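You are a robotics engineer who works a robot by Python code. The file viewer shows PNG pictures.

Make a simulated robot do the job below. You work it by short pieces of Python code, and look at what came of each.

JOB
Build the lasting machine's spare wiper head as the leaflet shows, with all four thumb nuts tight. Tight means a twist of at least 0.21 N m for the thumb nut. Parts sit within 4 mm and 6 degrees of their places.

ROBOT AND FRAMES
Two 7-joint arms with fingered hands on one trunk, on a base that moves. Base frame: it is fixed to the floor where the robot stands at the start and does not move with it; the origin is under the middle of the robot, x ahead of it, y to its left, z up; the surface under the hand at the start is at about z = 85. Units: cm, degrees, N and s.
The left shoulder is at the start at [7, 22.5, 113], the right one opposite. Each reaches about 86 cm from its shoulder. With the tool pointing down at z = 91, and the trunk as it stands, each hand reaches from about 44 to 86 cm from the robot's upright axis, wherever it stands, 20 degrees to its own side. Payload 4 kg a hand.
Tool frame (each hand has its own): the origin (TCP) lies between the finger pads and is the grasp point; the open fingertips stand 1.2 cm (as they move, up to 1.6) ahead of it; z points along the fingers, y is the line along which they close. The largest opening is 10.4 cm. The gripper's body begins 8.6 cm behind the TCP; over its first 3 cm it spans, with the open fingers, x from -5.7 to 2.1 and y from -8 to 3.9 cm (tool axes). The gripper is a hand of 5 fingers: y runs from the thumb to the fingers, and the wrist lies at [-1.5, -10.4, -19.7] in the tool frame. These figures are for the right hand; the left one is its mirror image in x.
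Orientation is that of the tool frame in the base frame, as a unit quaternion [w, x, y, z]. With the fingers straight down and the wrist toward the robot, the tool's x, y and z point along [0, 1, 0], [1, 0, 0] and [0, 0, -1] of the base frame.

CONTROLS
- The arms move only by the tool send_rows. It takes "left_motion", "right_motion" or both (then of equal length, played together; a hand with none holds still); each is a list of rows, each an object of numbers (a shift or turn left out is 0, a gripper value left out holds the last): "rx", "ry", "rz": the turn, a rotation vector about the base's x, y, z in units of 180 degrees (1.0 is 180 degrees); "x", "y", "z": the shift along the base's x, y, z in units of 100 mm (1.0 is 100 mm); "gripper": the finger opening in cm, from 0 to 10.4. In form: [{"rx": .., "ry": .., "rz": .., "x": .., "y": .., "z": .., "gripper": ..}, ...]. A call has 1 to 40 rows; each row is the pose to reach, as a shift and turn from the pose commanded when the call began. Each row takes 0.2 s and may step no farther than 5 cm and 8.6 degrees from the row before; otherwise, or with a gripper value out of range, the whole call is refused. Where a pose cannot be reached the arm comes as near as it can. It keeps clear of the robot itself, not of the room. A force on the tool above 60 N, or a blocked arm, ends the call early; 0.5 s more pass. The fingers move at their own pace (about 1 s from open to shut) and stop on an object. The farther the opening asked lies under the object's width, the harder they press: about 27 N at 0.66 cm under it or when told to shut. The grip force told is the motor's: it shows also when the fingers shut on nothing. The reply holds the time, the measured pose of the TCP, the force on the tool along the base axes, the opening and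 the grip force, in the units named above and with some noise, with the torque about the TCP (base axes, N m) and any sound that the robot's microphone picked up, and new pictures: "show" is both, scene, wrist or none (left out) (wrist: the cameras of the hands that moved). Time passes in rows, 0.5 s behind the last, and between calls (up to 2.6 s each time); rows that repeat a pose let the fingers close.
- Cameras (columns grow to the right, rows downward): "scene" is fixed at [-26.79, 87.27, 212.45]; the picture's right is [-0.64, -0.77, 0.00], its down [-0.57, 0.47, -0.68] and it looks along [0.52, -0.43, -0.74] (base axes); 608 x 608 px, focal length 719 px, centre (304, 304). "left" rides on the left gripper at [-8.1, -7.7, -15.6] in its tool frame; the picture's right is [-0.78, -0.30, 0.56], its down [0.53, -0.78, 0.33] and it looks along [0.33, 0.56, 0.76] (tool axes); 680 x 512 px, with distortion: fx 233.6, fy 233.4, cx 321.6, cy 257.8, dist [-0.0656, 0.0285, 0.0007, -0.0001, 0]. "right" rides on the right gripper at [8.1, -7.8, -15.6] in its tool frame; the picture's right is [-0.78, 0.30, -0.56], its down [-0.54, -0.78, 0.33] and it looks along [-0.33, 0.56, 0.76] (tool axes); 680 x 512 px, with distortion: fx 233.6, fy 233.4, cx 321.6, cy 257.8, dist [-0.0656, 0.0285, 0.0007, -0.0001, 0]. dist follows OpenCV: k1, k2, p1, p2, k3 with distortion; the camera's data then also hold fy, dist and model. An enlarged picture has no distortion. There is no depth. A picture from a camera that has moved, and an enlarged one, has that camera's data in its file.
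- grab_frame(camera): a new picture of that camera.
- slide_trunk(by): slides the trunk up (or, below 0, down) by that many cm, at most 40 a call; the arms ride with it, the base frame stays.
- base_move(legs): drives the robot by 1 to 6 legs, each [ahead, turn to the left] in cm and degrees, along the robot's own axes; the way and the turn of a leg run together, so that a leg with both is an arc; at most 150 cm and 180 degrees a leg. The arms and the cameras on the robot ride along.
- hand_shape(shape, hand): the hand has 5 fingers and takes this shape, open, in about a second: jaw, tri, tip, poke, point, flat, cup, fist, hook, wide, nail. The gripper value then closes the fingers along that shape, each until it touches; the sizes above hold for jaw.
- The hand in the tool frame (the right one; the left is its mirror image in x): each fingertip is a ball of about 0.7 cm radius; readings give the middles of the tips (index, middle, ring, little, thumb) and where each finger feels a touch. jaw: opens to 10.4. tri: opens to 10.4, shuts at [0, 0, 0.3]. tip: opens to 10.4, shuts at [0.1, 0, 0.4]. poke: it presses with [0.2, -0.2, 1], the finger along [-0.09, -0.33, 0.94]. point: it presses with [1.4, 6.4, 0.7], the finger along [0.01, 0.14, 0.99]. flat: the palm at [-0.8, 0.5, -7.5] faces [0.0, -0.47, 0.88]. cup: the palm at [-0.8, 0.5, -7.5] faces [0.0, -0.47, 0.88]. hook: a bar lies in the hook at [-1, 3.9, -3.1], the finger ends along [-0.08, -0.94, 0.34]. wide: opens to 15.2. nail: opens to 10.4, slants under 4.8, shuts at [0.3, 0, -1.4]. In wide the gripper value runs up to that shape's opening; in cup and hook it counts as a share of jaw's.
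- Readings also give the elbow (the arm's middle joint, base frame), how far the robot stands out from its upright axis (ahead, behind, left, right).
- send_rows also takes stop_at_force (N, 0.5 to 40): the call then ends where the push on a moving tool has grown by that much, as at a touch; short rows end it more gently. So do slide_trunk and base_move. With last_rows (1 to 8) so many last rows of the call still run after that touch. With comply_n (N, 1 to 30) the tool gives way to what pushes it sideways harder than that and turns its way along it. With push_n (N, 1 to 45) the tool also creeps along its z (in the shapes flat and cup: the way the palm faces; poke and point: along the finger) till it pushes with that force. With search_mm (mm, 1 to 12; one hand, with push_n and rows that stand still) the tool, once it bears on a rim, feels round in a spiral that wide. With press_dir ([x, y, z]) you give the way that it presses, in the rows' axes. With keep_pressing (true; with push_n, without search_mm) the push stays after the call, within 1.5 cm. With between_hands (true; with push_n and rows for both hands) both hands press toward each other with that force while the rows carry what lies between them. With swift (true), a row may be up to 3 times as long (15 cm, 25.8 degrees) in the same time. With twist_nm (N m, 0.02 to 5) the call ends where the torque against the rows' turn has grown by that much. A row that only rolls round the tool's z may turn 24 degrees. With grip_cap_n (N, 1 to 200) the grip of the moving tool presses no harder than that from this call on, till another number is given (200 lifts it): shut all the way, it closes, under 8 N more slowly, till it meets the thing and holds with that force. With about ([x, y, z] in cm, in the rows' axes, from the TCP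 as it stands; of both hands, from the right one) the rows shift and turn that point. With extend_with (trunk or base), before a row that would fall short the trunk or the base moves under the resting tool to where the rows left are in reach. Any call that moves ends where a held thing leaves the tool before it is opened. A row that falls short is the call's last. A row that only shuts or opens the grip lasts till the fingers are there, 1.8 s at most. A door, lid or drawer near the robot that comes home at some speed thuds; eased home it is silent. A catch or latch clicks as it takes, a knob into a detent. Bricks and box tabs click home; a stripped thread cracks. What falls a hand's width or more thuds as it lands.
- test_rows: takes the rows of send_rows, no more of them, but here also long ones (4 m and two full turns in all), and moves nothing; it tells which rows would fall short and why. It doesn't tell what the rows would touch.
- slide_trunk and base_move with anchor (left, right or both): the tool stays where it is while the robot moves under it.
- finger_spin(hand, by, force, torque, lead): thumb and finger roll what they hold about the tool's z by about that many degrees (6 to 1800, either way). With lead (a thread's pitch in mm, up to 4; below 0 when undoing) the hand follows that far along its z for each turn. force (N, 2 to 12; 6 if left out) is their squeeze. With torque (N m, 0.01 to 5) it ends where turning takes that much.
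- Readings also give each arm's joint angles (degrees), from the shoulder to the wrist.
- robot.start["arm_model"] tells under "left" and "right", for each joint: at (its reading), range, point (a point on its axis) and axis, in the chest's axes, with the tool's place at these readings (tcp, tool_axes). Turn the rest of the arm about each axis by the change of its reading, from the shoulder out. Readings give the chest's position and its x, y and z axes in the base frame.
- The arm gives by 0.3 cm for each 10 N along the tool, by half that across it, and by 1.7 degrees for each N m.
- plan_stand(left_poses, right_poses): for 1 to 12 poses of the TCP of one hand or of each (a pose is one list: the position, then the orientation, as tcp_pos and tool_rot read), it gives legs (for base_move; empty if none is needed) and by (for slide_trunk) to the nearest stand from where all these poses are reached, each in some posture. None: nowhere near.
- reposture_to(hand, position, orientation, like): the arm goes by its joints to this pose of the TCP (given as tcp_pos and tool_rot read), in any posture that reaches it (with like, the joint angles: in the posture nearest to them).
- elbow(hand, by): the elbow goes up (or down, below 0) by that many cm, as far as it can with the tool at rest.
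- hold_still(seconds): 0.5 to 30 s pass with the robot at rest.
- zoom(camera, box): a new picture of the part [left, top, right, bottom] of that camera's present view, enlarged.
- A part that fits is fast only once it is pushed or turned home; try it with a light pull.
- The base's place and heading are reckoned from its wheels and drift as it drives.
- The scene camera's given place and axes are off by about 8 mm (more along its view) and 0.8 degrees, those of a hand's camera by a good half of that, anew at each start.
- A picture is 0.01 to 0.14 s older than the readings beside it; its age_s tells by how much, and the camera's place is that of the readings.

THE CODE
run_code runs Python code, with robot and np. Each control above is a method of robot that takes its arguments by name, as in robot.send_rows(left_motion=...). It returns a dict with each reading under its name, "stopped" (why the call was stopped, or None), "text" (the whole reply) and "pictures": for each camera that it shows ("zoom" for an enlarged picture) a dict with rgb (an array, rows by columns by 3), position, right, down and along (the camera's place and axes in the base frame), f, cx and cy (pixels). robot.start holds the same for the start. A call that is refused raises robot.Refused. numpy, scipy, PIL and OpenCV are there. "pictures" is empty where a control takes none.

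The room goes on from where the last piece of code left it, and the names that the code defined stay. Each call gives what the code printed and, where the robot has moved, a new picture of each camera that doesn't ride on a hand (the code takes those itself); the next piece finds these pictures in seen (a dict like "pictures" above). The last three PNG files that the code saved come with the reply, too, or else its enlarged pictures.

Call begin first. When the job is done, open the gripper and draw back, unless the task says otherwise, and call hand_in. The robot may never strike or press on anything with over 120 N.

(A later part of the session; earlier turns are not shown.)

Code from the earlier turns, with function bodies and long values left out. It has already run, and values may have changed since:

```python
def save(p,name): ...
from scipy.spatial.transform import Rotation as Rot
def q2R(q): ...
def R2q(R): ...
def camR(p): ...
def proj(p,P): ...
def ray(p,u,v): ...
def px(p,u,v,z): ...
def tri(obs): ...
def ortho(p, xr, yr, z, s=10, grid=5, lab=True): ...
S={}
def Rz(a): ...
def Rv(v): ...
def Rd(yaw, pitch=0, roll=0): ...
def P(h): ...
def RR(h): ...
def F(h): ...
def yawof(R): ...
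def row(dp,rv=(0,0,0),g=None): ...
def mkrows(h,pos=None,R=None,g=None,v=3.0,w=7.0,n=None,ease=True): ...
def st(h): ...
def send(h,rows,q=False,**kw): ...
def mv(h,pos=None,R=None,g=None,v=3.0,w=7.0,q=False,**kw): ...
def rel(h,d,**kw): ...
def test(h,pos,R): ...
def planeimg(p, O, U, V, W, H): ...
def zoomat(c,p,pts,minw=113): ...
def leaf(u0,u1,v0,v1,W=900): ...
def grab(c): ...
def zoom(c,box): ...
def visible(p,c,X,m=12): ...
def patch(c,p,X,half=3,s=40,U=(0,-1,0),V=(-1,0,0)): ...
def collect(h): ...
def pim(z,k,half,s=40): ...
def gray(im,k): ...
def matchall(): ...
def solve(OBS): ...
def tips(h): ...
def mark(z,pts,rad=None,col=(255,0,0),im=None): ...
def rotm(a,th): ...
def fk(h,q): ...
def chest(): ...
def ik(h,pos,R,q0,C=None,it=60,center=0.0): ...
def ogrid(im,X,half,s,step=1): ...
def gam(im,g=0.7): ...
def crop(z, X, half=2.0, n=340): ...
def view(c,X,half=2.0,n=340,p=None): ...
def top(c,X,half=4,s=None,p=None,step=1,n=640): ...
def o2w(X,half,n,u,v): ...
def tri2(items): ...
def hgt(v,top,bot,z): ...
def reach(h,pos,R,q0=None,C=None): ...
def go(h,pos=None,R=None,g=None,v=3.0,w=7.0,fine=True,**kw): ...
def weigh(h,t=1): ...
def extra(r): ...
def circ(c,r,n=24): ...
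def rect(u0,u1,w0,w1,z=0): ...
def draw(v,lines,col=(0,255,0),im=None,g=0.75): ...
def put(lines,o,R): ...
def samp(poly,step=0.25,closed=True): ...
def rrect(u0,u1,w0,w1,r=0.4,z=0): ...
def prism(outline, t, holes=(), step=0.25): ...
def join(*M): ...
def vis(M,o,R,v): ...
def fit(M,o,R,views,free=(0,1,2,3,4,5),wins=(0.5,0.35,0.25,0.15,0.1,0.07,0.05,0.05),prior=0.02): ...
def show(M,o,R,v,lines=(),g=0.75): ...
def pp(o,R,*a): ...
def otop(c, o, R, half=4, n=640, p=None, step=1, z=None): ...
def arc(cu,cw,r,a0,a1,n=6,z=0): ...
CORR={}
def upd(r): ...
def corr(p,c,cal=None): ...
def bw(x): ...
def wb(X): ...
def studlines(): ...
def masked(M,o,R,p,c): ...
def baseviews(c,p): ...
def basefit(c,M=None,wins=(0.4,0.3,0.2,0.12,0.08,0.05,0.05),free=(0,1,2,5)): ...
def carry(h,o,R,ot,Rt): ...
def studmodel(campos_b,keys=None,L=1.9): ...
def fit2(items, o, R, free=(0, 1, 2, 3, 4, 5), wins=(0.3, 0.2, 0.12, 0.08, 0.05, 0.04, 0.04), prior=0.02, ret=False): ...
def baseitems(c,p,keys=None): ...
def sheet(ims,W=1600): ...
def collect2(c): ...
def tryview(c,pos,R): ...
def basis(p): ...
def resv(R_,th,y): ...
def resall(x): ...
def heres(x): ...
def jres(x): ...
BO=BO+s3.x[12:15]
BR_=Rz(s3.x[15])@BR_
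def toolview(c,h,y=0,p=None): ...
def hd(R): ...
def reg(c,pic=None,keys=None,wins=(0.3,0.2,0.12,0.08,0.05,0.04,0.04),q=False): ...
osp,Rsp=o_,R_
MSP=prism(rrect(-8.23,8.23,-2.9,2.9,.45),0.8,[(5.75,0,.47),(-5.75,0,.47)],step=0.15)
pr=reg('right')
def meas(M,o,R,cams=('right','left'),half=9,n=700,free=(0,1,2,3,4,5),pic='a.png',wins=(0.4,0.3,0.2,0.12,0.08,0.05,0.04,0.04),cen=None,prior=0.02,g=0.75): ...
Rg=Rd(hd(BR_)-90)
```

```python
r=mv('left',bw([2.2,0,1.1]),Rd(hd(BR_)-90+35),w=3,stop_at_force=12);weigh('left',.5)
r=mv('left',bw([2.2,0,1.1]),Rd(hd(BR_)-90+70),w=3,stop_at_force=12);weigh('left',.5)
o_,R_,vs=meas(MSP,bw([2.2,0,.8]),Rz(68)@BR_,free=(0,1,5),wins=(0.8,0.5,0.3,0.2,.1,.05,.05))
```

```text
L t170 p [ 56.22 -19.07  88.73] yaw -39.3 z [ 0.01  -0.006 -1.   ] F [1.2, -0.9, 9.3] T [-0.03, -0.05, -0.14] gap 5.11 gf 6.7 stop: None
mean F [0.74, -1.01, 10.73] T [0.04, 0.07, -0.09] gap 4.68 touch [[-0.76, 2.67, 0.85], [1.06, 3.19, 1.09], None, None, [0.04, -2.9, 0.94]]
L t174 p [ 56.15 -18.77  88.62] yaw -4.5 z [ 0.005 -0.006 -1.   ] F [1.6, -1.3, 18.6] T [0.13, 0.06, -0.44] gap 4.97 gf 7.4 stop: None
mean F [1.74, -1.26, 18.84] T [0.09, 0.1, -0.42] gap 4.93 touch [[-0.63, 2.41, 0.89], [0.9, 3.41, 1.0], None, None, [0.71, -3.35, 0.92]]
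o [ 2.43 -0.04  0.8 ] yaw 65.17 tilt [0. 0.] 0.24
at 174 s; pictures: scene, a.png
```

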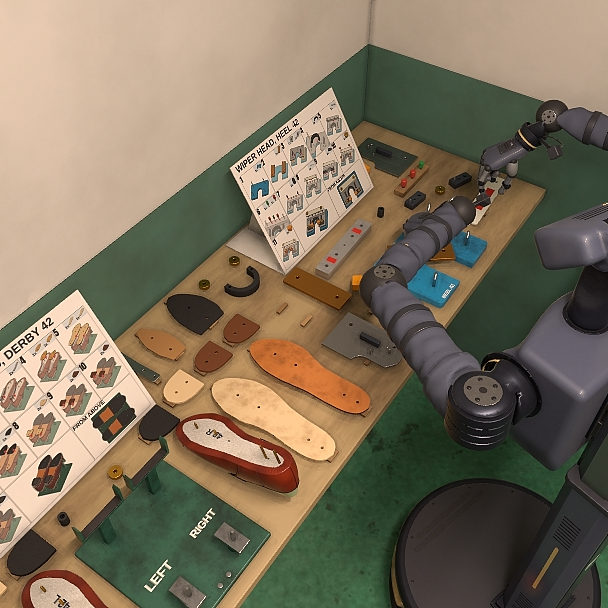

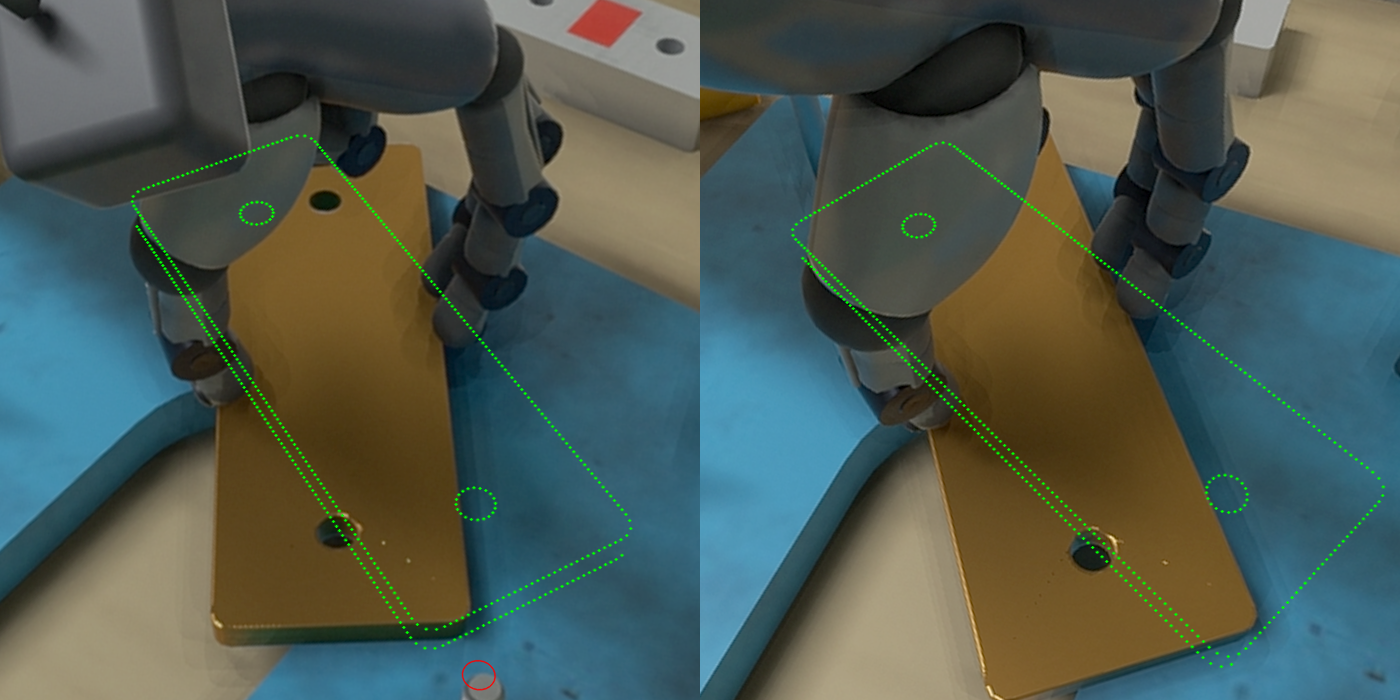

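```python
send('left',[row([0,0,0.5]),row([0,0,1.0]),row([0,0,1.5]),row([0,0,2.5],g=7.2),row([0,0,4],g=7.2)])
p0=P('left');cum=np.zeros(3)
for d in([0,0,0],[0.1,0,0],[0.1,0,0],[-0.1,0,0],[-.1,0,0],[0,0.2,0],[0,-.2,0],[0,0,-.5],[0,0,-.5],[0,0,1],[1,0,0],[-1,0,0],[0,0,0],[0,0,0]):
    send('left',[row(d)],q=True);cum+=d;print(d,(P('left')-p0-cum).round(2),S['time_s'])
o_,R_,vs=meas(MSP,bw([2.3,0,.8]),Rz(40)@BR_,free=(0,1,5),wins=(1,0.8,0.5,0.3,0.2,.1,.05,.05))
```

```text
L t176 p [ 56.16 -18.55  91.55] yaw -3.6 z [ 0.  0. -1.] F [-0.1, -0.8, 0.0] T [0.0, -0.02, 0.0] gap 6.83 gf 0.0 stop: None
[0, 0, 0] [ 0.01 -0.01  0.01] 176.2
[0.1, 0, 0] [ 0.09 -0.14  0.01] 176.7
[0.1, 0, 0] [ 0.14 -0.2  -0.15] 177.2
[-0.1, 0, 0] [ 0.19 -0.21 -0.12] 177.9
[-0.1, 0, 0] [ 0.1  -0.14 -0.02] 178.2
[0, 0.2, 0] [-0.09 -0.12 -0.05] 178.7
[0, -0.2, 0] [-0.18 -0.1   0.  ] 179.4
[0, 0, -0.5] [ 0.   -0.18 -0.13] 179.8
[0, 0, -0.5] [ 0.04 -0.18 -0.02] 180.4
[0, 0, 1] [ 0.25 -0.13 -0.13] 181.1
[1, 0, 0] [ 0.02 -0.06 -0.03] 181.8
[-1, 0, 0] [ 0.04 -0.14  0.09] 182.5
[0, 0, 0] [ 0.05 -0.14  0.08] 182.7
[0, 0, 0] [ 0.05 -0.13  0.08] 183.0
o [2.02 0.66 0.8 ] yaw 45.25 tilt [0. 0.] 0.6
at 183 s; pictures: scene, a.png
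```

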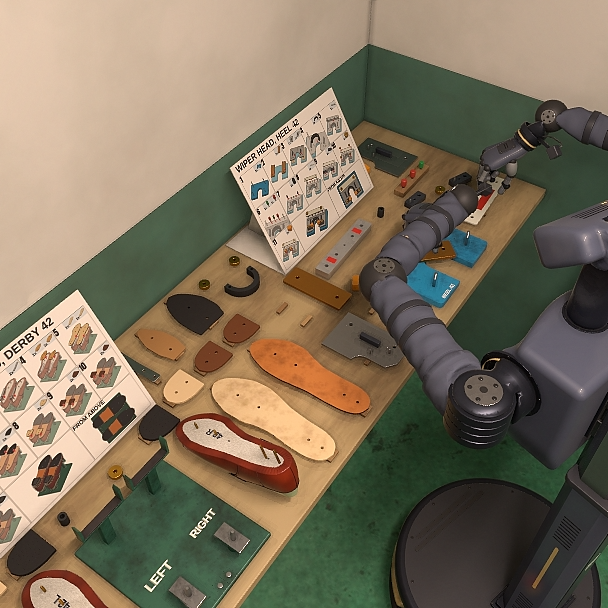

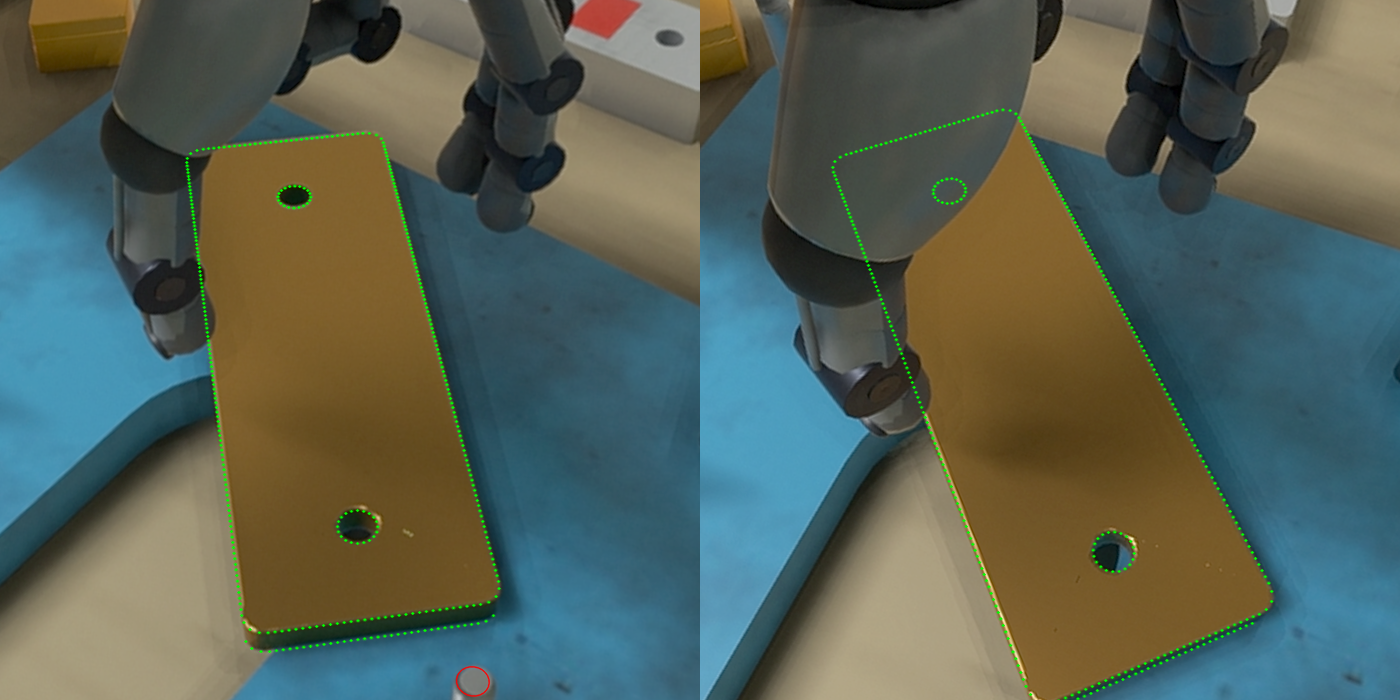

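```python
def settle(h,pos,R=None,tol=0.05,n=8,gain=0.6,q=False,fmax=None):
    pos=np.array(pos,float)
    for i in range(n):
        e=pos-P(h);er=np.zeros(3) if R is None else np.degrees(Rot.from_matrix(R@RR(h).T).as_rotvec())
        if np.linalg.norm(e[:2])<tol and abs(e[2])<2*tol and np.linalg.norm(er)<0.4: break
        r=send(h,[row(e*gain,er*gain*(np.linalg.norm(er)>0.3))],q=True)
        if r['stopped']: break
    if not q: print('settled',i,(P(h)-pos).round(2),end=' | ');st(h)
def Rb(yaw): return Rd(hd(BR_)+yaw)
c0=wb(o_);ph=45.25
go('left',bw([c0[0],c0[1],2.0]),Rb(ph-90),g=7.0,fine=False);settle('left',bw([c0[0],c0[1],1.7]),Rb(ph-90))
mv('left',bw([c0[0],c0[1],1.12]),v=0.15,q=True)
r=send('left',[row([0,0,0],g=5.0)]*2,grip_cap_n=6);weigh('left',.5)
d=bw([-1.2,0.2,0])-bw([c0[0],c0[1],0])
send('left',[row(d*i/8) for i in range(1,9)],stop_at_force=8);weigh('left',.5)
send('left',[row([0,0,0],[0,0,28*i/10]) for i in range(1,11)],stop_at_force=8);weigh('left',.5)
o_,R_,vs=meas(MSP,bw([-1.2,0.2,.8]),Rz(70)@BR_,free=(0,1,5),wins=(1,0.8,0.5,0.3,0.2,.1,.05,.05))
```

```text
L t184 p [ 55.89 -18.28  88.99] yaw -28.5 z [-0.005  0.004 -1.   ] F [-0.7, 0.5, 0.0] T [-0.01, -0.01, 0.02] gap 6.82 gf 0.1 stop: None
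settled 7 [-0.2   0.04 -0.  ] | L t188 p [ 55.59 -18.22  88.86] yaw -28.8 z [ 0.001 -0.002 -1.   ] F [0.2, 0.0, -0.1] T [-0.01, 0.02, -0.03] gap 6.81 gf 0.1 stop: None
L t191 p [ 55.92 -18.21  88.2 ] yaw -28.8 z [ 0.001 -0.002 -1.   ] F [-0.1, -0.1, 1.1] T [0.03, 0.03, 0.02] gap 5.34 gf 6.4 stop: None
mean F [-0.27, -0.12, 1.28] T [0.04, 0.05, -0.01] gap 5.38 touch [[-0.8, 2.86, 0.48], [0.78, 2.72, 0.48], None, None, [0.07, -3.01, 0.5]]
L t193 p [ 53.17 -19.57  88.41] yaw -28.8 z [ 0.003 -0.005 -1.   ] F [2.9, 1.6, 2.8] T [0.03, -0.03, 0.01] gap 5.33 gf 6.7 stop: None
mean F [2.29, 1.45, 2.49] T [0.02, 0.0, 0.0] gap 5.33 touch [[-0.78, 2.87, 0.6], [0.95, 2.95, 0.61], None, None, [0.03, -2.88, 0.45]]
L t196 p [ 53.05 -19.79  88.79] yaw -11.1 z [ 0.004 -0.005 -1.   ] F [2.4, -0.7, 2.6] T [0.01, -0.01, -0.06] gap 4.79 gf 1.7 stop: stopped in row 8 (left hand): the force on the tool changed by as much as was asked; the commanded pose now lies on the row's line, as far along as the tool got
  > stopped in row 8 (left hand): the force on the tool changed by as much as was asked; the commanded pose now lies on the row's line, as far along as the tool got
mean F [2.02, -1.3, 2.81] T [0.03, 0.07, -0.03] gap 4.89 touch [None, [1.04, 3.17, 1.12], None, None, [0.01, -3.1, 0.92]]
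o [-1.49  0.71  0.8 ] yaw 65.17 tilt [0. 0.] 0.21
at 196 s; pictures: scene, a.png
```

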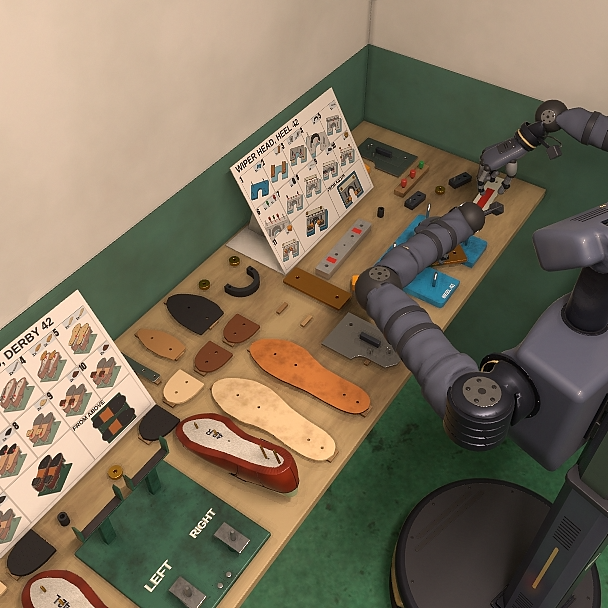

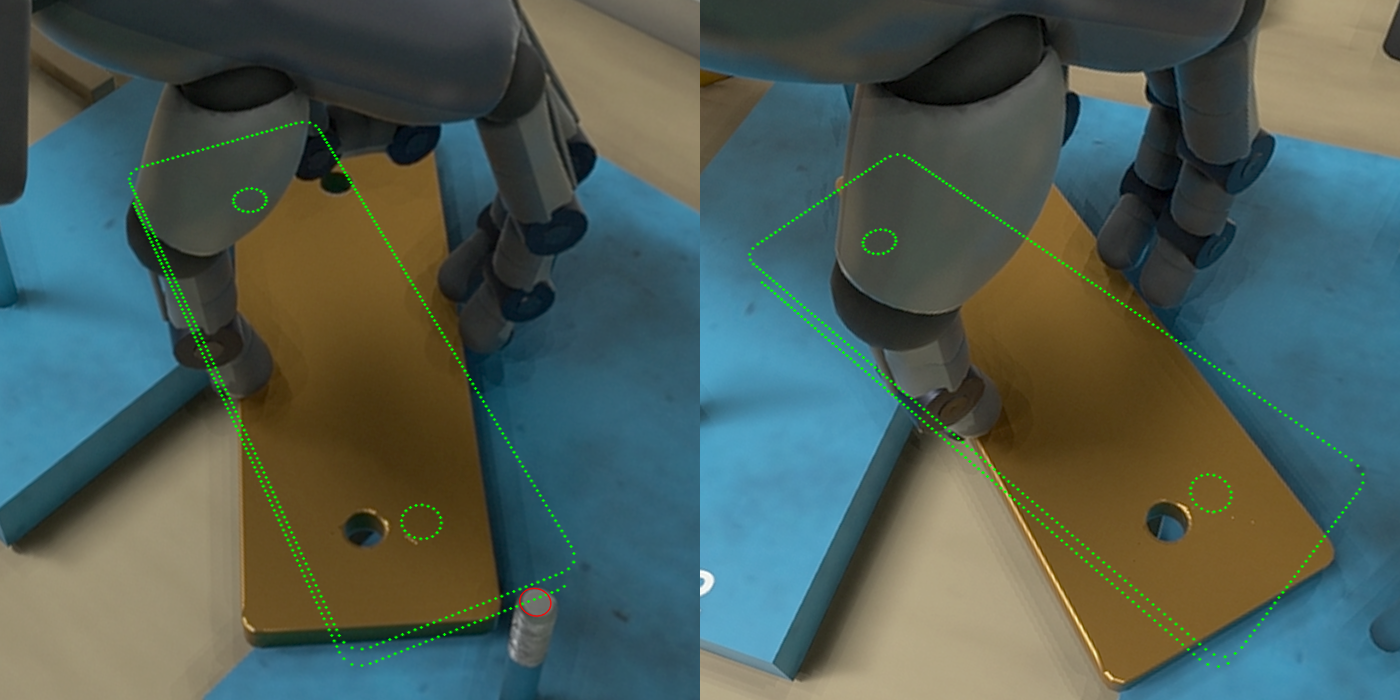

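```python
send('left',[row([0,0,0.5]),row([0,0,1.0]),row([0,0,1.5]),row([0,0,2.5],g=7.2),row([0,0,4],g=7.2)])
o_,R_,vs=meas(MSP,bw([-1.2,0.2,.8]),Rz(50)@BR_,free=(0,1,5),wins=(1,0.8,0.5,0.3,0.2,.1,.05,.05),pic=None)
p0=P('left');cum=np.zeros(3)
for d,n in [([0,0,0],1)]+[([0.03,0,0],1)]*6+[([-0.03,0,0],1)]*6+[([0,0,-.2],1)]*6+[([0,0,-1],10),([0,0,1],10),([0,0,-1],10),([0,0,0],5)]:
    d=np.array(d,float);send('left',[row(d*(i+1)/n) for i in range(n)],q=True);cum+=d;print(d,(P('left')-p0-cum).round(2),S['time_s'],S['left_joint angles'],S['chest position'])
```

```text
L t198 p [ 53.08 -19.63  92.83] yaw -11.0 z [ 0.004 -0.005 -1.   ] F [-0.9, -0.3, 0.6] T [0.0, -0.01, 0.03] gap 6.91 gf 0.0 stop: None
o [-0.9   0.43  0.8 ] yaw 46.09 tilt [0. 0.] 0.53
[0. 0. 0.] [ 0.02 -0.01 -0.04] 198.2 [89.2, -10.3, -88.0, 76.2, 52.5, -82.6, 77.4] [0.02, -0.01, 111.79]
[0.03 0.   0.  ] [-0.02 -0.01 -0.05] 198.5 [89.2, -10.3, -88.0, 76.2, 52.5, -82.6, 77.4] [0.02, -0.01, 111.79]
[0.03 0.   0.  ] [-0.05 -0.11 -0.2 ] 198.8 [89.2, -10.3, -88.0, 76.2, 52.5, -82.5, 77.4] [0.02, -0.01, 111.79]
[0.03 0.   0.  ] [-0.08 -0.11 -0.2 ] 199.1 [89.2, -10.3, -88.0, 76.2, 52.5, -82.5, 77.4] [0.02, -0.01, 111.79]
[0.03 0.   0.  ] [-0.16 -0.09 -0.19] 199.8 [89.1, -10.3, -88.0, 76.0, 52.5, -82.4, 77.2] [0.02, -0.01, 111.79]
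[0.03 0.   0.  ] [-0.19 -0.1  -0.2 ] 200.0 [89.1, -10.3, -88.0, 76.0, 52.5, -82.4, 77.2] [0.02, -0.01, 111.79]
[0.03 0.   0.  ] [-0.23 -0.11 -0.2 ] 200.3 [89.1, -10.3, -88.0, 76.0, 52.5, -82.4, 77.3] [0.02, -0.01, 111.79]
[-0.03  0.    0.  ] [-0.2  -0.11 -0.2 ] 200.6 [89.1, -10.3, -88.0, 76.0, 52.5, -82.4, 77.3] [0.02, -0.01, 111.79]
[-0.03  0.    0.  ] [-0.17 -0.11 -0.2 ] 200.9 [89.1, -10.3, -88.0, 76.0, 52.5, -82.4, 77.3] [0.02, -0.01, 111.79]
[-0.03  0.    0.  ] [-0.14 -0.11 -0.2 ] 201.2 [89.1, -10.3, -88.0, 76.0, 52.5, -82.4, 77.3] [0.02, -0.01, 111.79]
[-0.03  0.    0.  ] [-0.08 -0.01 -0.21] 201.6 [89.2, -10.2, -88.0, 76.3, 52.5, -82.6, 77.3] [0.02, -0.01, 111.79]
[-0.03  0.    0.  ] [-0.05  0.   -0.21] 201.9 [89.2, -10.2, -88.0, 76.3, 52.5, -82.6, 77.3] [0.02, -0.01, 111.79]
[-0.03  0.    0.  ] [ 0.04 -0.1  -0.15] 202.5 [89.2, -10.3, -88.0, 76.4, 52.5, -82.7, 77.5] [0.02, -0.01, 111.79]
[ 0.   0.  -0.2] [ 0.15 -0.15 -0.11] 203.0 [88.9, -10.3, -88.1, 76.2, 52.3, -82.5, 77.5] [0.02, -0.01, 111.79]
[ 0.   0.  -0.2] [-0.04 -0.06 -0.08] 203.6 [88.8, -10.3, -88.3, 76.3, 52.1, -82.4, 77.6] [0.02, -0.01, 111.79]
[ 0.   0.  -0.2] [-0.11 -0.16 -0.22] 204.1 [88.5, -10.2, -88.4, 76.5, 51.9, -82.3, 77.8] [0.02, -0.01, 111.79]
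[ 0.   0.  -0.2] [-0.01 -0.12 -0.19] 204.7 [88.3, -10.2, -88.5, 76.4, 51.8, -82.2, 77.8] [0.02, -0.01, 111.79]
[ 0.   0.  -0.2] [-0.2  -0.1  -0.15] 205.1 [88.2, -10.2, -88.6, 76.6, 51.6, -82.2, 77.9] [0.02, -0.01, 111.79]
[ 0.   0.  -0.2] [-0.04 -0.14 -0.24] 205.6 [88.0, -10.2, -88.8, 76.5, 51.4, -82.0, 78.0] [0.02, -0.01, 111.79]
[ 0.  0. -1.] [-0.06 -0.15 -0.06] 208.0 [87.0, -10.3, -89.5, 76.3, 50.5, -81.3, 78.3] [0.02, -0.02, 111.79]
[0. 0. 1.] [-0.2  -0.18 -0.2 ] 210.3 [87.7, -10.3, -88.6, 76.4, 51.1, -82.1, 77.9] [0.02, -0.02, 111.79]
[ 0.  0. -1.] [-0.17 -0.06 -0.2 ] 212.7 [87.2, -10.3, -90.0, 76.2, 50.8, -80.9, 78.6] [0.11, 0.08, 111.89]
[0. 0. 0.] [-0.18 -0.07 -0.2 ] 213.8 [87.2, -10.3, -90.0, 76.2, 50.8, -80.9, 78.6] [0.11, 0.09, 111.89]
at 214 s; pictures: scene, 677_zoom.png, 679_zoom.png
```

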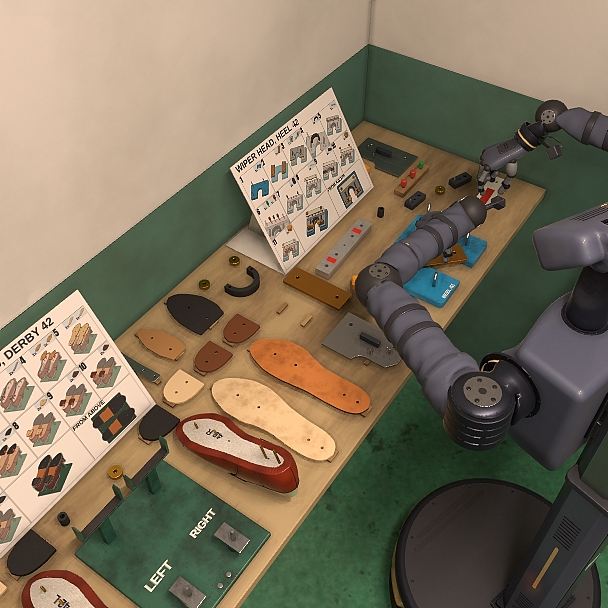

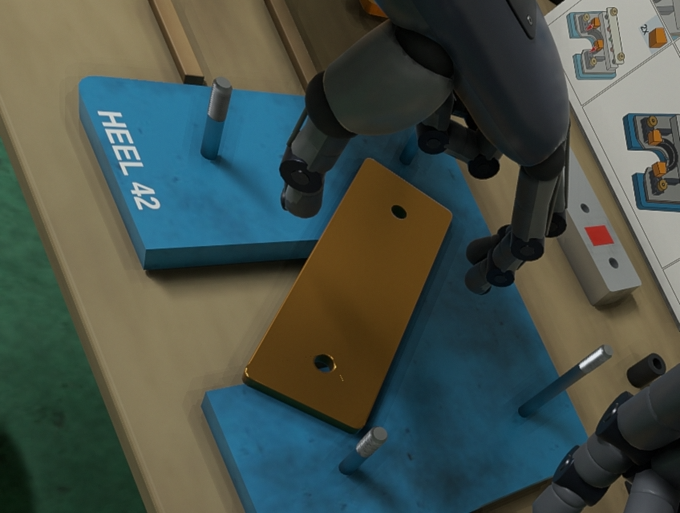

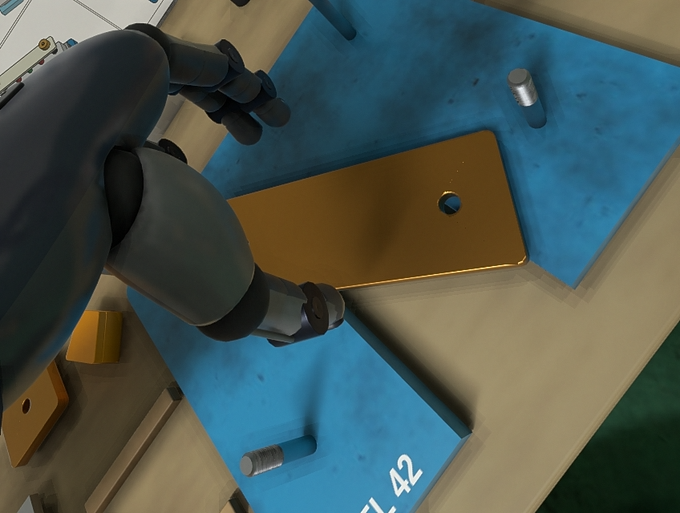

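```python
rel('left',[0,0,3],q=True)
p0=P('left')
for by in(-0.5,-0.5,-0.2,1.2):
    r=upd(robot.slide_trunk(by=by));print(by,(P('left')-p0).round(2),S['time_s'],S['left_joint angles'])
def av(ph): return np.array([np.cos(np.radians(ph)),np.sin(np.radians(ph)),0]),np.array([np.sin(np.radians(ph)),-np.cos(np.radians(ph)),0])
c0=wb(o_)*[1,1,0];ph=hd(BR_.T@R_);a_,n_=av(ph)
piv=c0+4.5*a_
def pushpose(ph,d,z): a_,n_=av(ph);return bw(piv-10.3*a_-d*n_+[0,0,z]),Rb(ph-90)
go('left',*pushpose(ph,5.2,6),g=0.3,fine=False)
mv('left',*pushpose(ph,5.2,1.3),v=0.4,stop_at_force=3)
mv('left',*pushpose(ph,4.3,1.3),v=0.3,stop_at_force=6)
for p2 in(ph+14,ph+28):
    r=mv('left',*pushpose(p2,4.3,1.3),v=0.3,stop_at_force=7)
    if r['stopped']:break
mv('left',*pushpose(p2,5.0,1.5),q=True);rel('left',[0,0,5],q=True)
a_,n_=av(p2)
o_,R_,vs=meas(MSP,bw(piv-4.5*a_+[0,0,.8]),Rz(p2)@BR_,free=(0,1,5),wins=(1,0.8,0.5,0.3,0.2,.1,.05,.05))
```

```text
-0.5 [-0.1   0.06 -0.34] 215.4 [90.1, -10.3, -87.8, 76.3, 53.4, -82.9, 77.3]
-0.5 [ 0.07 -0.07 -1.  ] 216.0 [90.1, -10.3, -88.0, 76.4, 53.4, -82.7, 77.5]
-0.2 [ 0.14 -0.12 -1.13] 216.8 [90.1, -10.4, -87.9, 76.2, 53.4, -82.8, 77.4]
1.2 [ 0.   -0.03 -0.13] 217.7 [90.1, -10.4, -87.7, 76.3, 53.3, -83.0, 77.3]
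L t219 p [ 45.79 -22.1   93.38] yaw -27.7 z [ 0.004  0.    -1.   ] F [-0.6, -0.3, -0.3] T [0.0, 0.04, 0.01] gap 4.67 gf 0.0 stop: None
L t222 p [ 45.79 -21.87  88.39] yaw -27.7 z [-0.003  0.001 -1.   ] F [0.5, 0.1, 0.9] T [0.0, 0.04, 0.0] gap 0.29 gf 0.1 stop: None
L t224 p [ 46.38 -22.37  88.42] yaw -27.7 z [-0.002  0.003 -1.   ] F [-1.3, 0.2, 1.8] T [-0.02, -0.05, 0.0] gap 0.25 gf 0.1 stop: None
L t226 p [ 48.62 -24.37  88.62] yaw -13.6 z [ 0.004 -0.005 -1.   ] F [-2.7, 0.0, 2.7] T [0.01, -0.03, 0.01] gap 0.28 gf 0.1 stop: None
L t228 p [ 49.79 -25.06  88.57] yaw -6.2 z [-0.    -0.006 -1.   ] F [-2.5, -0.1, 3.8] T [0.0, -0.07, 0.01] gap 0.26 gf 0.0 stop: None
  > left hand out of reach, approached as far as the arm can: row 6 (row 6: the arm would meet the robot's body; short by 0.4 cm and 2.0 degrees)
  > left hand out of reach, approached as far as the arm can: row 1 (row 1: the arm would meet the robot's body; short by 0.7 cm and 7.0 degrees)
o [ 0.63 -0.63  0.8 ] yaw 65.94 tilt [0. 0.] 0.43
at 229 s; pictures: scene, a.png
```

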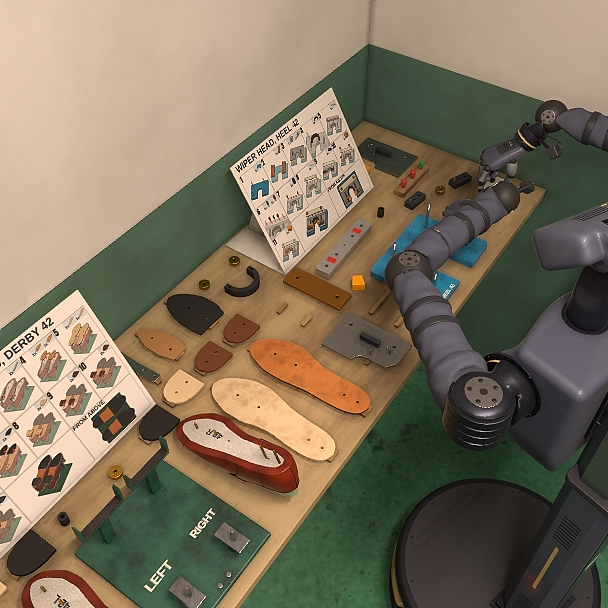

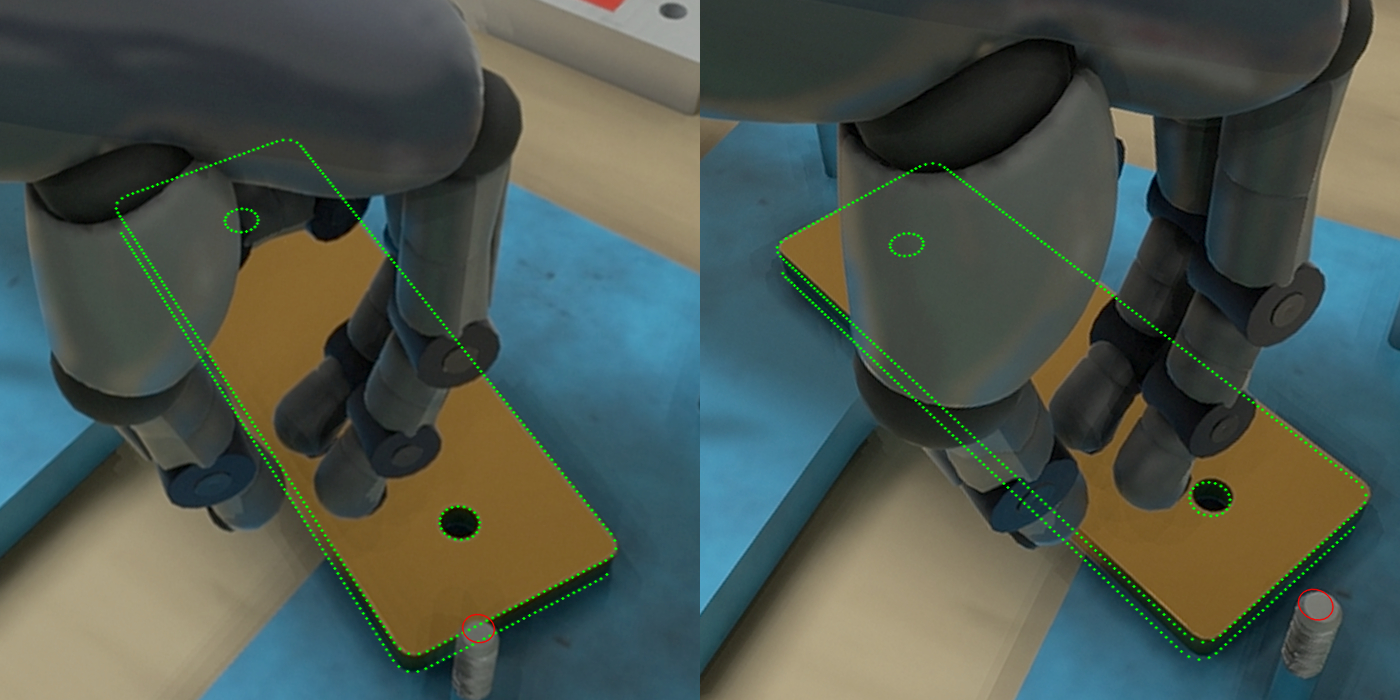

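```python
spb=(wb(o_),BR_.T@R_)
mv('left',[P('left')[0],P('left')[1]+2,101],Rd(-20),q=True)
go('left',[52,8,103],Rd(-10),g=7,fine=False)
go('right',[54,-24,103],Rd(50),fine=False)
r=upd(robot.base_move(legs=[[0,-18]]));print(S['robot x, y, heading'],S['stands out'],r['stopped']);st('left');st('right')
def reloc(cams=('left','right'),wins=(1.2,0.8,0.5,0.3,0.2,0.12,0.08,0.05,0.04)):
    global BO,BR_
    os_=[];ys=[]
    for c in cams:
        CORR.pop(c,None);p=grab(c);it=baseitems(c,p)
        o,R,inl=fit2([x for x in it if x[1]['rgb'].shape[0]>300],BO,BR_,free=(0,1,5),wins=wins)
        o,R,inl=fit2(it,o,R,free=(0,1,2,5),wins=(0.2,0.12,0.08,0.05,0.04));print('reloc',c,end=' ');pp(wb(o),BR_.T@R,round(inl,2),len(it))
        os_.append(o);ys.append(hd(R))
    old=(BO.copy(),BR_.copy())
    BO=np.r_[np.mean(os_,0)[:2],BO[2]];BR_=Rz(np.mean(ys));print('BO',BO.round(2),round(hd(BR_),2))
save(np.hstack([grab('left')['rgb'],grab('right')['rgb']]),'a.png')
BO0,BR0=BO.copy(),BR_.copy()
def w0(X): return bw((np.array(X,float)-BO0)@BR0)
reloc()
```

```text
L t233 p [ 52.02   8.   102.89] yaw -10.2 z [-0.007 -0.004 -1.   ] F [1.9, 0.9, -0.1] T [0.03, 0.03, 0.02] gap 7.07 gf 0.1 stop: None
R t235 p [ 53.95 -23.9  103.15] yaw 50.0 z [-0.001 -0.004 -1.   ] F [-0.4, -0.4, -0.4] T [0.01, 0.02, -0.02] gap 2.8 gf 0.0 stop: None
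[0.22, 0.06, -18.6] [60.2, 27.0, 47.7, 56.5] None
L t236 p [ 52.05  -8.64 102.93] yaw -28.7 z [-0.005 -0.003 -1.   ] F [-0.5, 0.2, 0.3] T [-0.05, 0.0, -0.02] gap 7.07 gf 0.0 stop: None
R t236 p [ 43.68 -39.67 103.03] yaw 31.6 z [ 0.003 -0.004 -1.   ] F [-0.7, -0.8, -0.1] T [0.0, -0.02, 0.0] gap 2.8 gf 0.0 stop: None
reloc left o [-0.36 -0.34  0.02] yaw -0.31 tilt [0. 0.] 0.77 7
reloc right o [-0.29 -0.29 -0.08] yaw -0.32 tilt [0. 0.] 0.68 8
BO [ 53.82 -19.85  87.16] 15.88
at 236 s; pictures: scene, a.png
```

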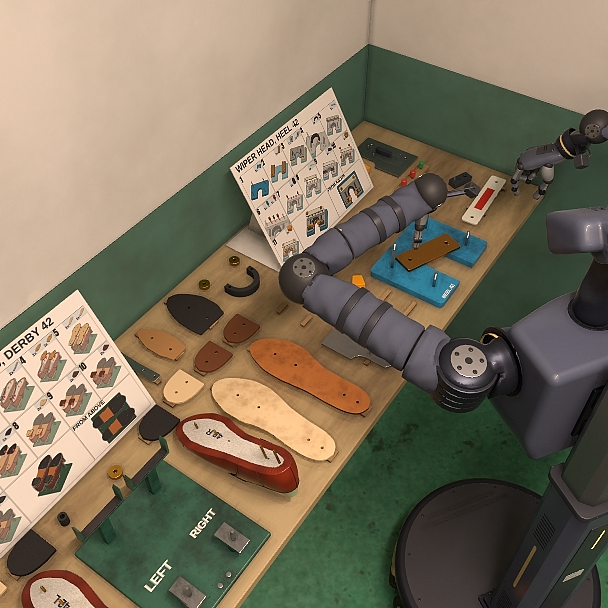

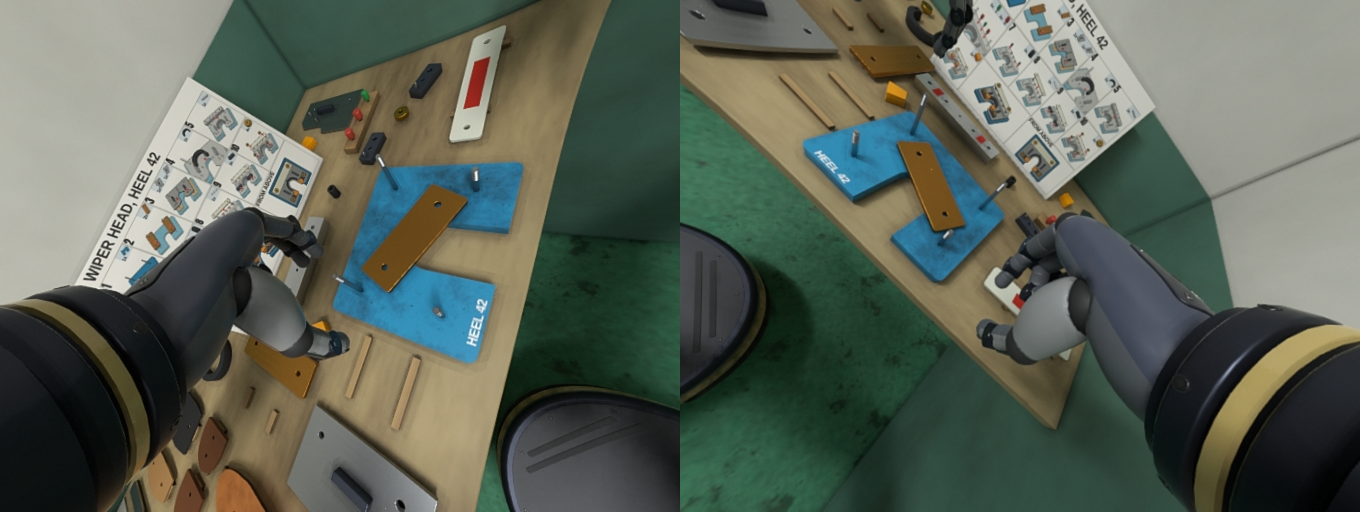

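```python
go('right',[48,-42,100],Rd(45),fine=False)
c0=spb[0];ph=hd(spb[1])
go('left',bw([c0[0],c0[1],12]),Rb(ph-90),g=7.0,fine=False)
mv('left',bw([c0[0],c0[1],2.2]),Rb(ph-90),v=.5,stop_at_force=3)
settle('left',bw([c0[0],c0[1],1.2]),Rb(ph-90),tol=.12,n=4,gain=.8)
r=send('left',[row([0,0,0],g=5.2)]*2,grip_cap_n=5);weigh('left',.5)
d=bw([-3.8,0.6,0])-bw([c0[0],c0[1],0])
send('left',[row(d*i/12) for i in range(1,13)],stop_at_force=8);weigh('left',.5)
send('left',[row([0,0,0.1],g=7)]*2+[row([0,0,2]),row([0,0,4])])
pr=reg('right');pl=reg('left')
o_,R_,vs=meas(MSP,bw([-3.7,0.6,.8]),Rz(ph)@BR_,free=(0,1,5),wins=(1,0.8,0.5,0.3,0.2,.1,.05,.05))
```

```text
R t238 p [ 47.97 -42.09  99.78] yaw 45.2 z [-0.003  0.003 -1.   ] F [-0.7, 0.2, -0.3] T [0.0, 0.01, 0.0] gap 2.8 gf 0.0 stop: None
L t239 p [ 54.59 -20.29  99.08] yaw -8.3 z [-0.004  0.002 -1.   ] F [0.3, -0.1, 0.8] T [-0.01, 0.01, 0.0] gap 7.07 gf 0.1 stop: None
L t244 p [ 54.61 -20.26  89.3 ] yaw -8.3 z [ 0.  0. -1.] F [-0.4, -0.4, -0.2] T [0.0, 0.0, 0.02] gap 7.07 gf 0.2 stop: None
settled 2 [-0.07  0.07 -0.  ] | L t245 p [ 54.52 -20.21  88.36] yaw -8.3 z [-0.002 -0.001 -1.   ] F [1.0, -0.8, 0.0] T [0.0, 0.02, -0.02] gap 7.07 gf 0.1 stop: None
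L t246 p [ 54.73 -20.3   88.43] yaw -8.3 z [ 0.  0. -1.] F [1.6, -0.6, 2.1] T [-0.01, -0.03, 0.01] gap 5.31 gf 4.6 stop: None
mean F [2.44, -0.79, 1.59] T [-0.01, 0.0, 0.01] gap 5.31 touch [[-0.91, 3.04, 0.59], [0.7, 2.93, 0.52], None, None, [0.04, -2.82, 0.57]]
L t250 p [ 51.36 -20.41  88.73] yaw -8.3 z [ 0.015 -0.005 -1.   ] F [1.6, -1.0, 2.1] T [0.01, -0.13, -0.02] gap 5.13 gf 0.1 stop: stopped in row 11 (left hand): the held thing left the tool; the commanded pose is now the measured one
  > stopped in row 11 (left hand): the held thing left the tool; the commanded pose is now the measured one
mean F [1.65, -0.12, 2.44] T [0.01, -0.06, -0.02] gap 5.13 touch [[-0.83, 3.05, 0.95], [1.01, 3.08, 0.98], None, None, None]
L t251 p [ 51.45 -20.22  92.61] yaw -8.3 z [ 0.012 -0.005 -1.   ] F [0.6, 0.3, 0.3] T [-0.02, 0.01, -0.01] gap 6.86 gf 0.1 stop: None
reg right o [ 0.16 -0.07 -0.22] yaw -0.12 tilt [-0.02  0.03] 0.59
reg left o [ 0.17 -0.07 -0.02] yaw 0.07 tilt [-0.07 -0.19] 0.75
o [-2.29  0.42  0.8 ] yaw 63.94 tilt [0. 0.] 0.6
at 251 s; pictures: scene, a.png
```

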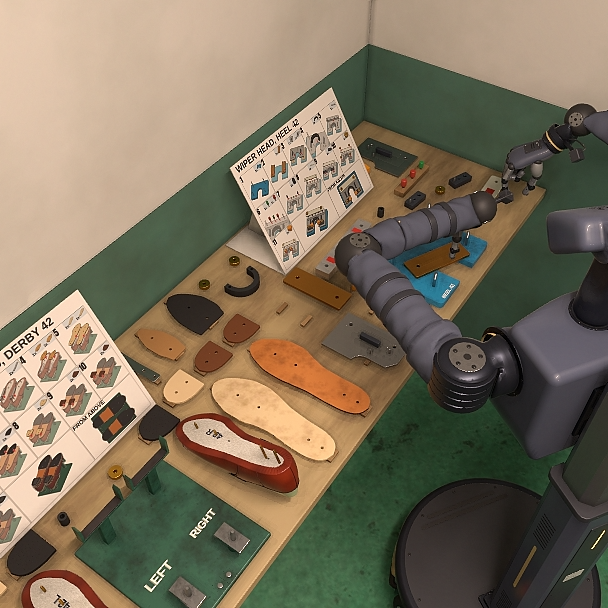

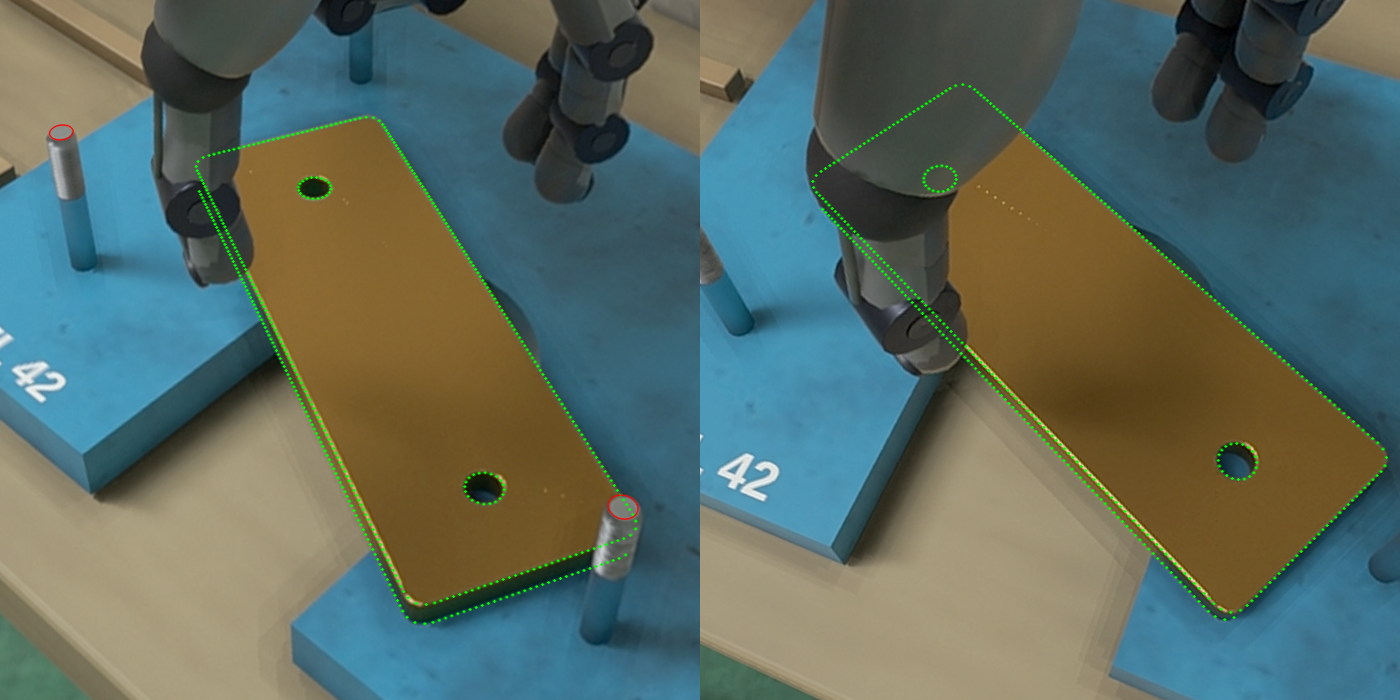

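```python
c0=wb(o_)*[1,1,0];ph=hd(BR_.T@R_);a_,n_=av(ph)
mv('left',bw(c0+[0,0,2.2]),Rb(ph-90),g=7.2,v=.6,stop_at_force=3)
settle('left',bw(c0+[0,0,1.15]),Rb(ph-90),tol=.12,n=3,gain=.8)
mv('left',bw(c0-0.7*n_+[0,0,1.15]),v=.2,q=True)
mv('left',bw(c0-0.7*n_+[-1.75,0,1.1]),v=.2,stop_at_force=8);weigh('left',.5)
send('left',[row(BR_@(0.6*n_)),row(BR_@(0.6*n_)+[0,0,2])])
pr=reg('right');pl=reg('left')
o_,R_,vs=meas(MSP,bw(c0+[-1.6,0.2,.8]),Rz(ph)@BR_,free=(0,1,5),wins=(1,0.8,0.5,0.3,0.2,.1,.05,.05))
```

```text
L t253 p [ 51.37 -20.23  89.43] yaw -10.1 z [-0.002 -0.001 -1.   ] F [0.2, -0.2, 0.5] T [-0.02, -0.02, 0.01] gap 7.1 gf 0.0 stop: None
settled 2 [-0.03 -0.07 -0.07] | L t255 p [ 51.47 -20.14  88.24] yaw -10.2 z [-0.002 -0.001 -1.   ] F [-0.1, -0.3, -0.6] T [0.03, 0.0, 0.0] gap 7.1 gf 0.1 stop: None
L t258 p [ 49.19 -20.33  88.28] yaw -10.1 z [ 0.  0. -1.] F [1.2, 0.0, -0.2] T [-0.01, 0.0, -0.01] gap 7.22 gf 0.0 stop: None
mean F [2.33, -0.54, 0.87] T [-0.04, -0.05, -0.04] gap 7.09 touch [None, [1.04, 3.73, 0.51], None, None, None]
L t260 p [ 49.64 -20.48  90.25] yaw -10.2 z [-0.002 -0.001 -1.   ] F [-0.3, 0.1, 0.1] T [0.01, -0.02, 0.0] gap 7.22 gf 0.1 stop: None
reg right o [ 0.16 -0.07 -0.23] yaw -0.11 tilt [-0.03 -0.01] 0.59
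reg left o [ 0.09 -0.02 -0.01] yaw 0.04 tilt [-0.04 -0.18] 0.84
o [-3.83  0.89  0.8 ] yaw 59.83 tilt [0. 0.] 0.56
at 259 s; pictures: scene, a.png
```

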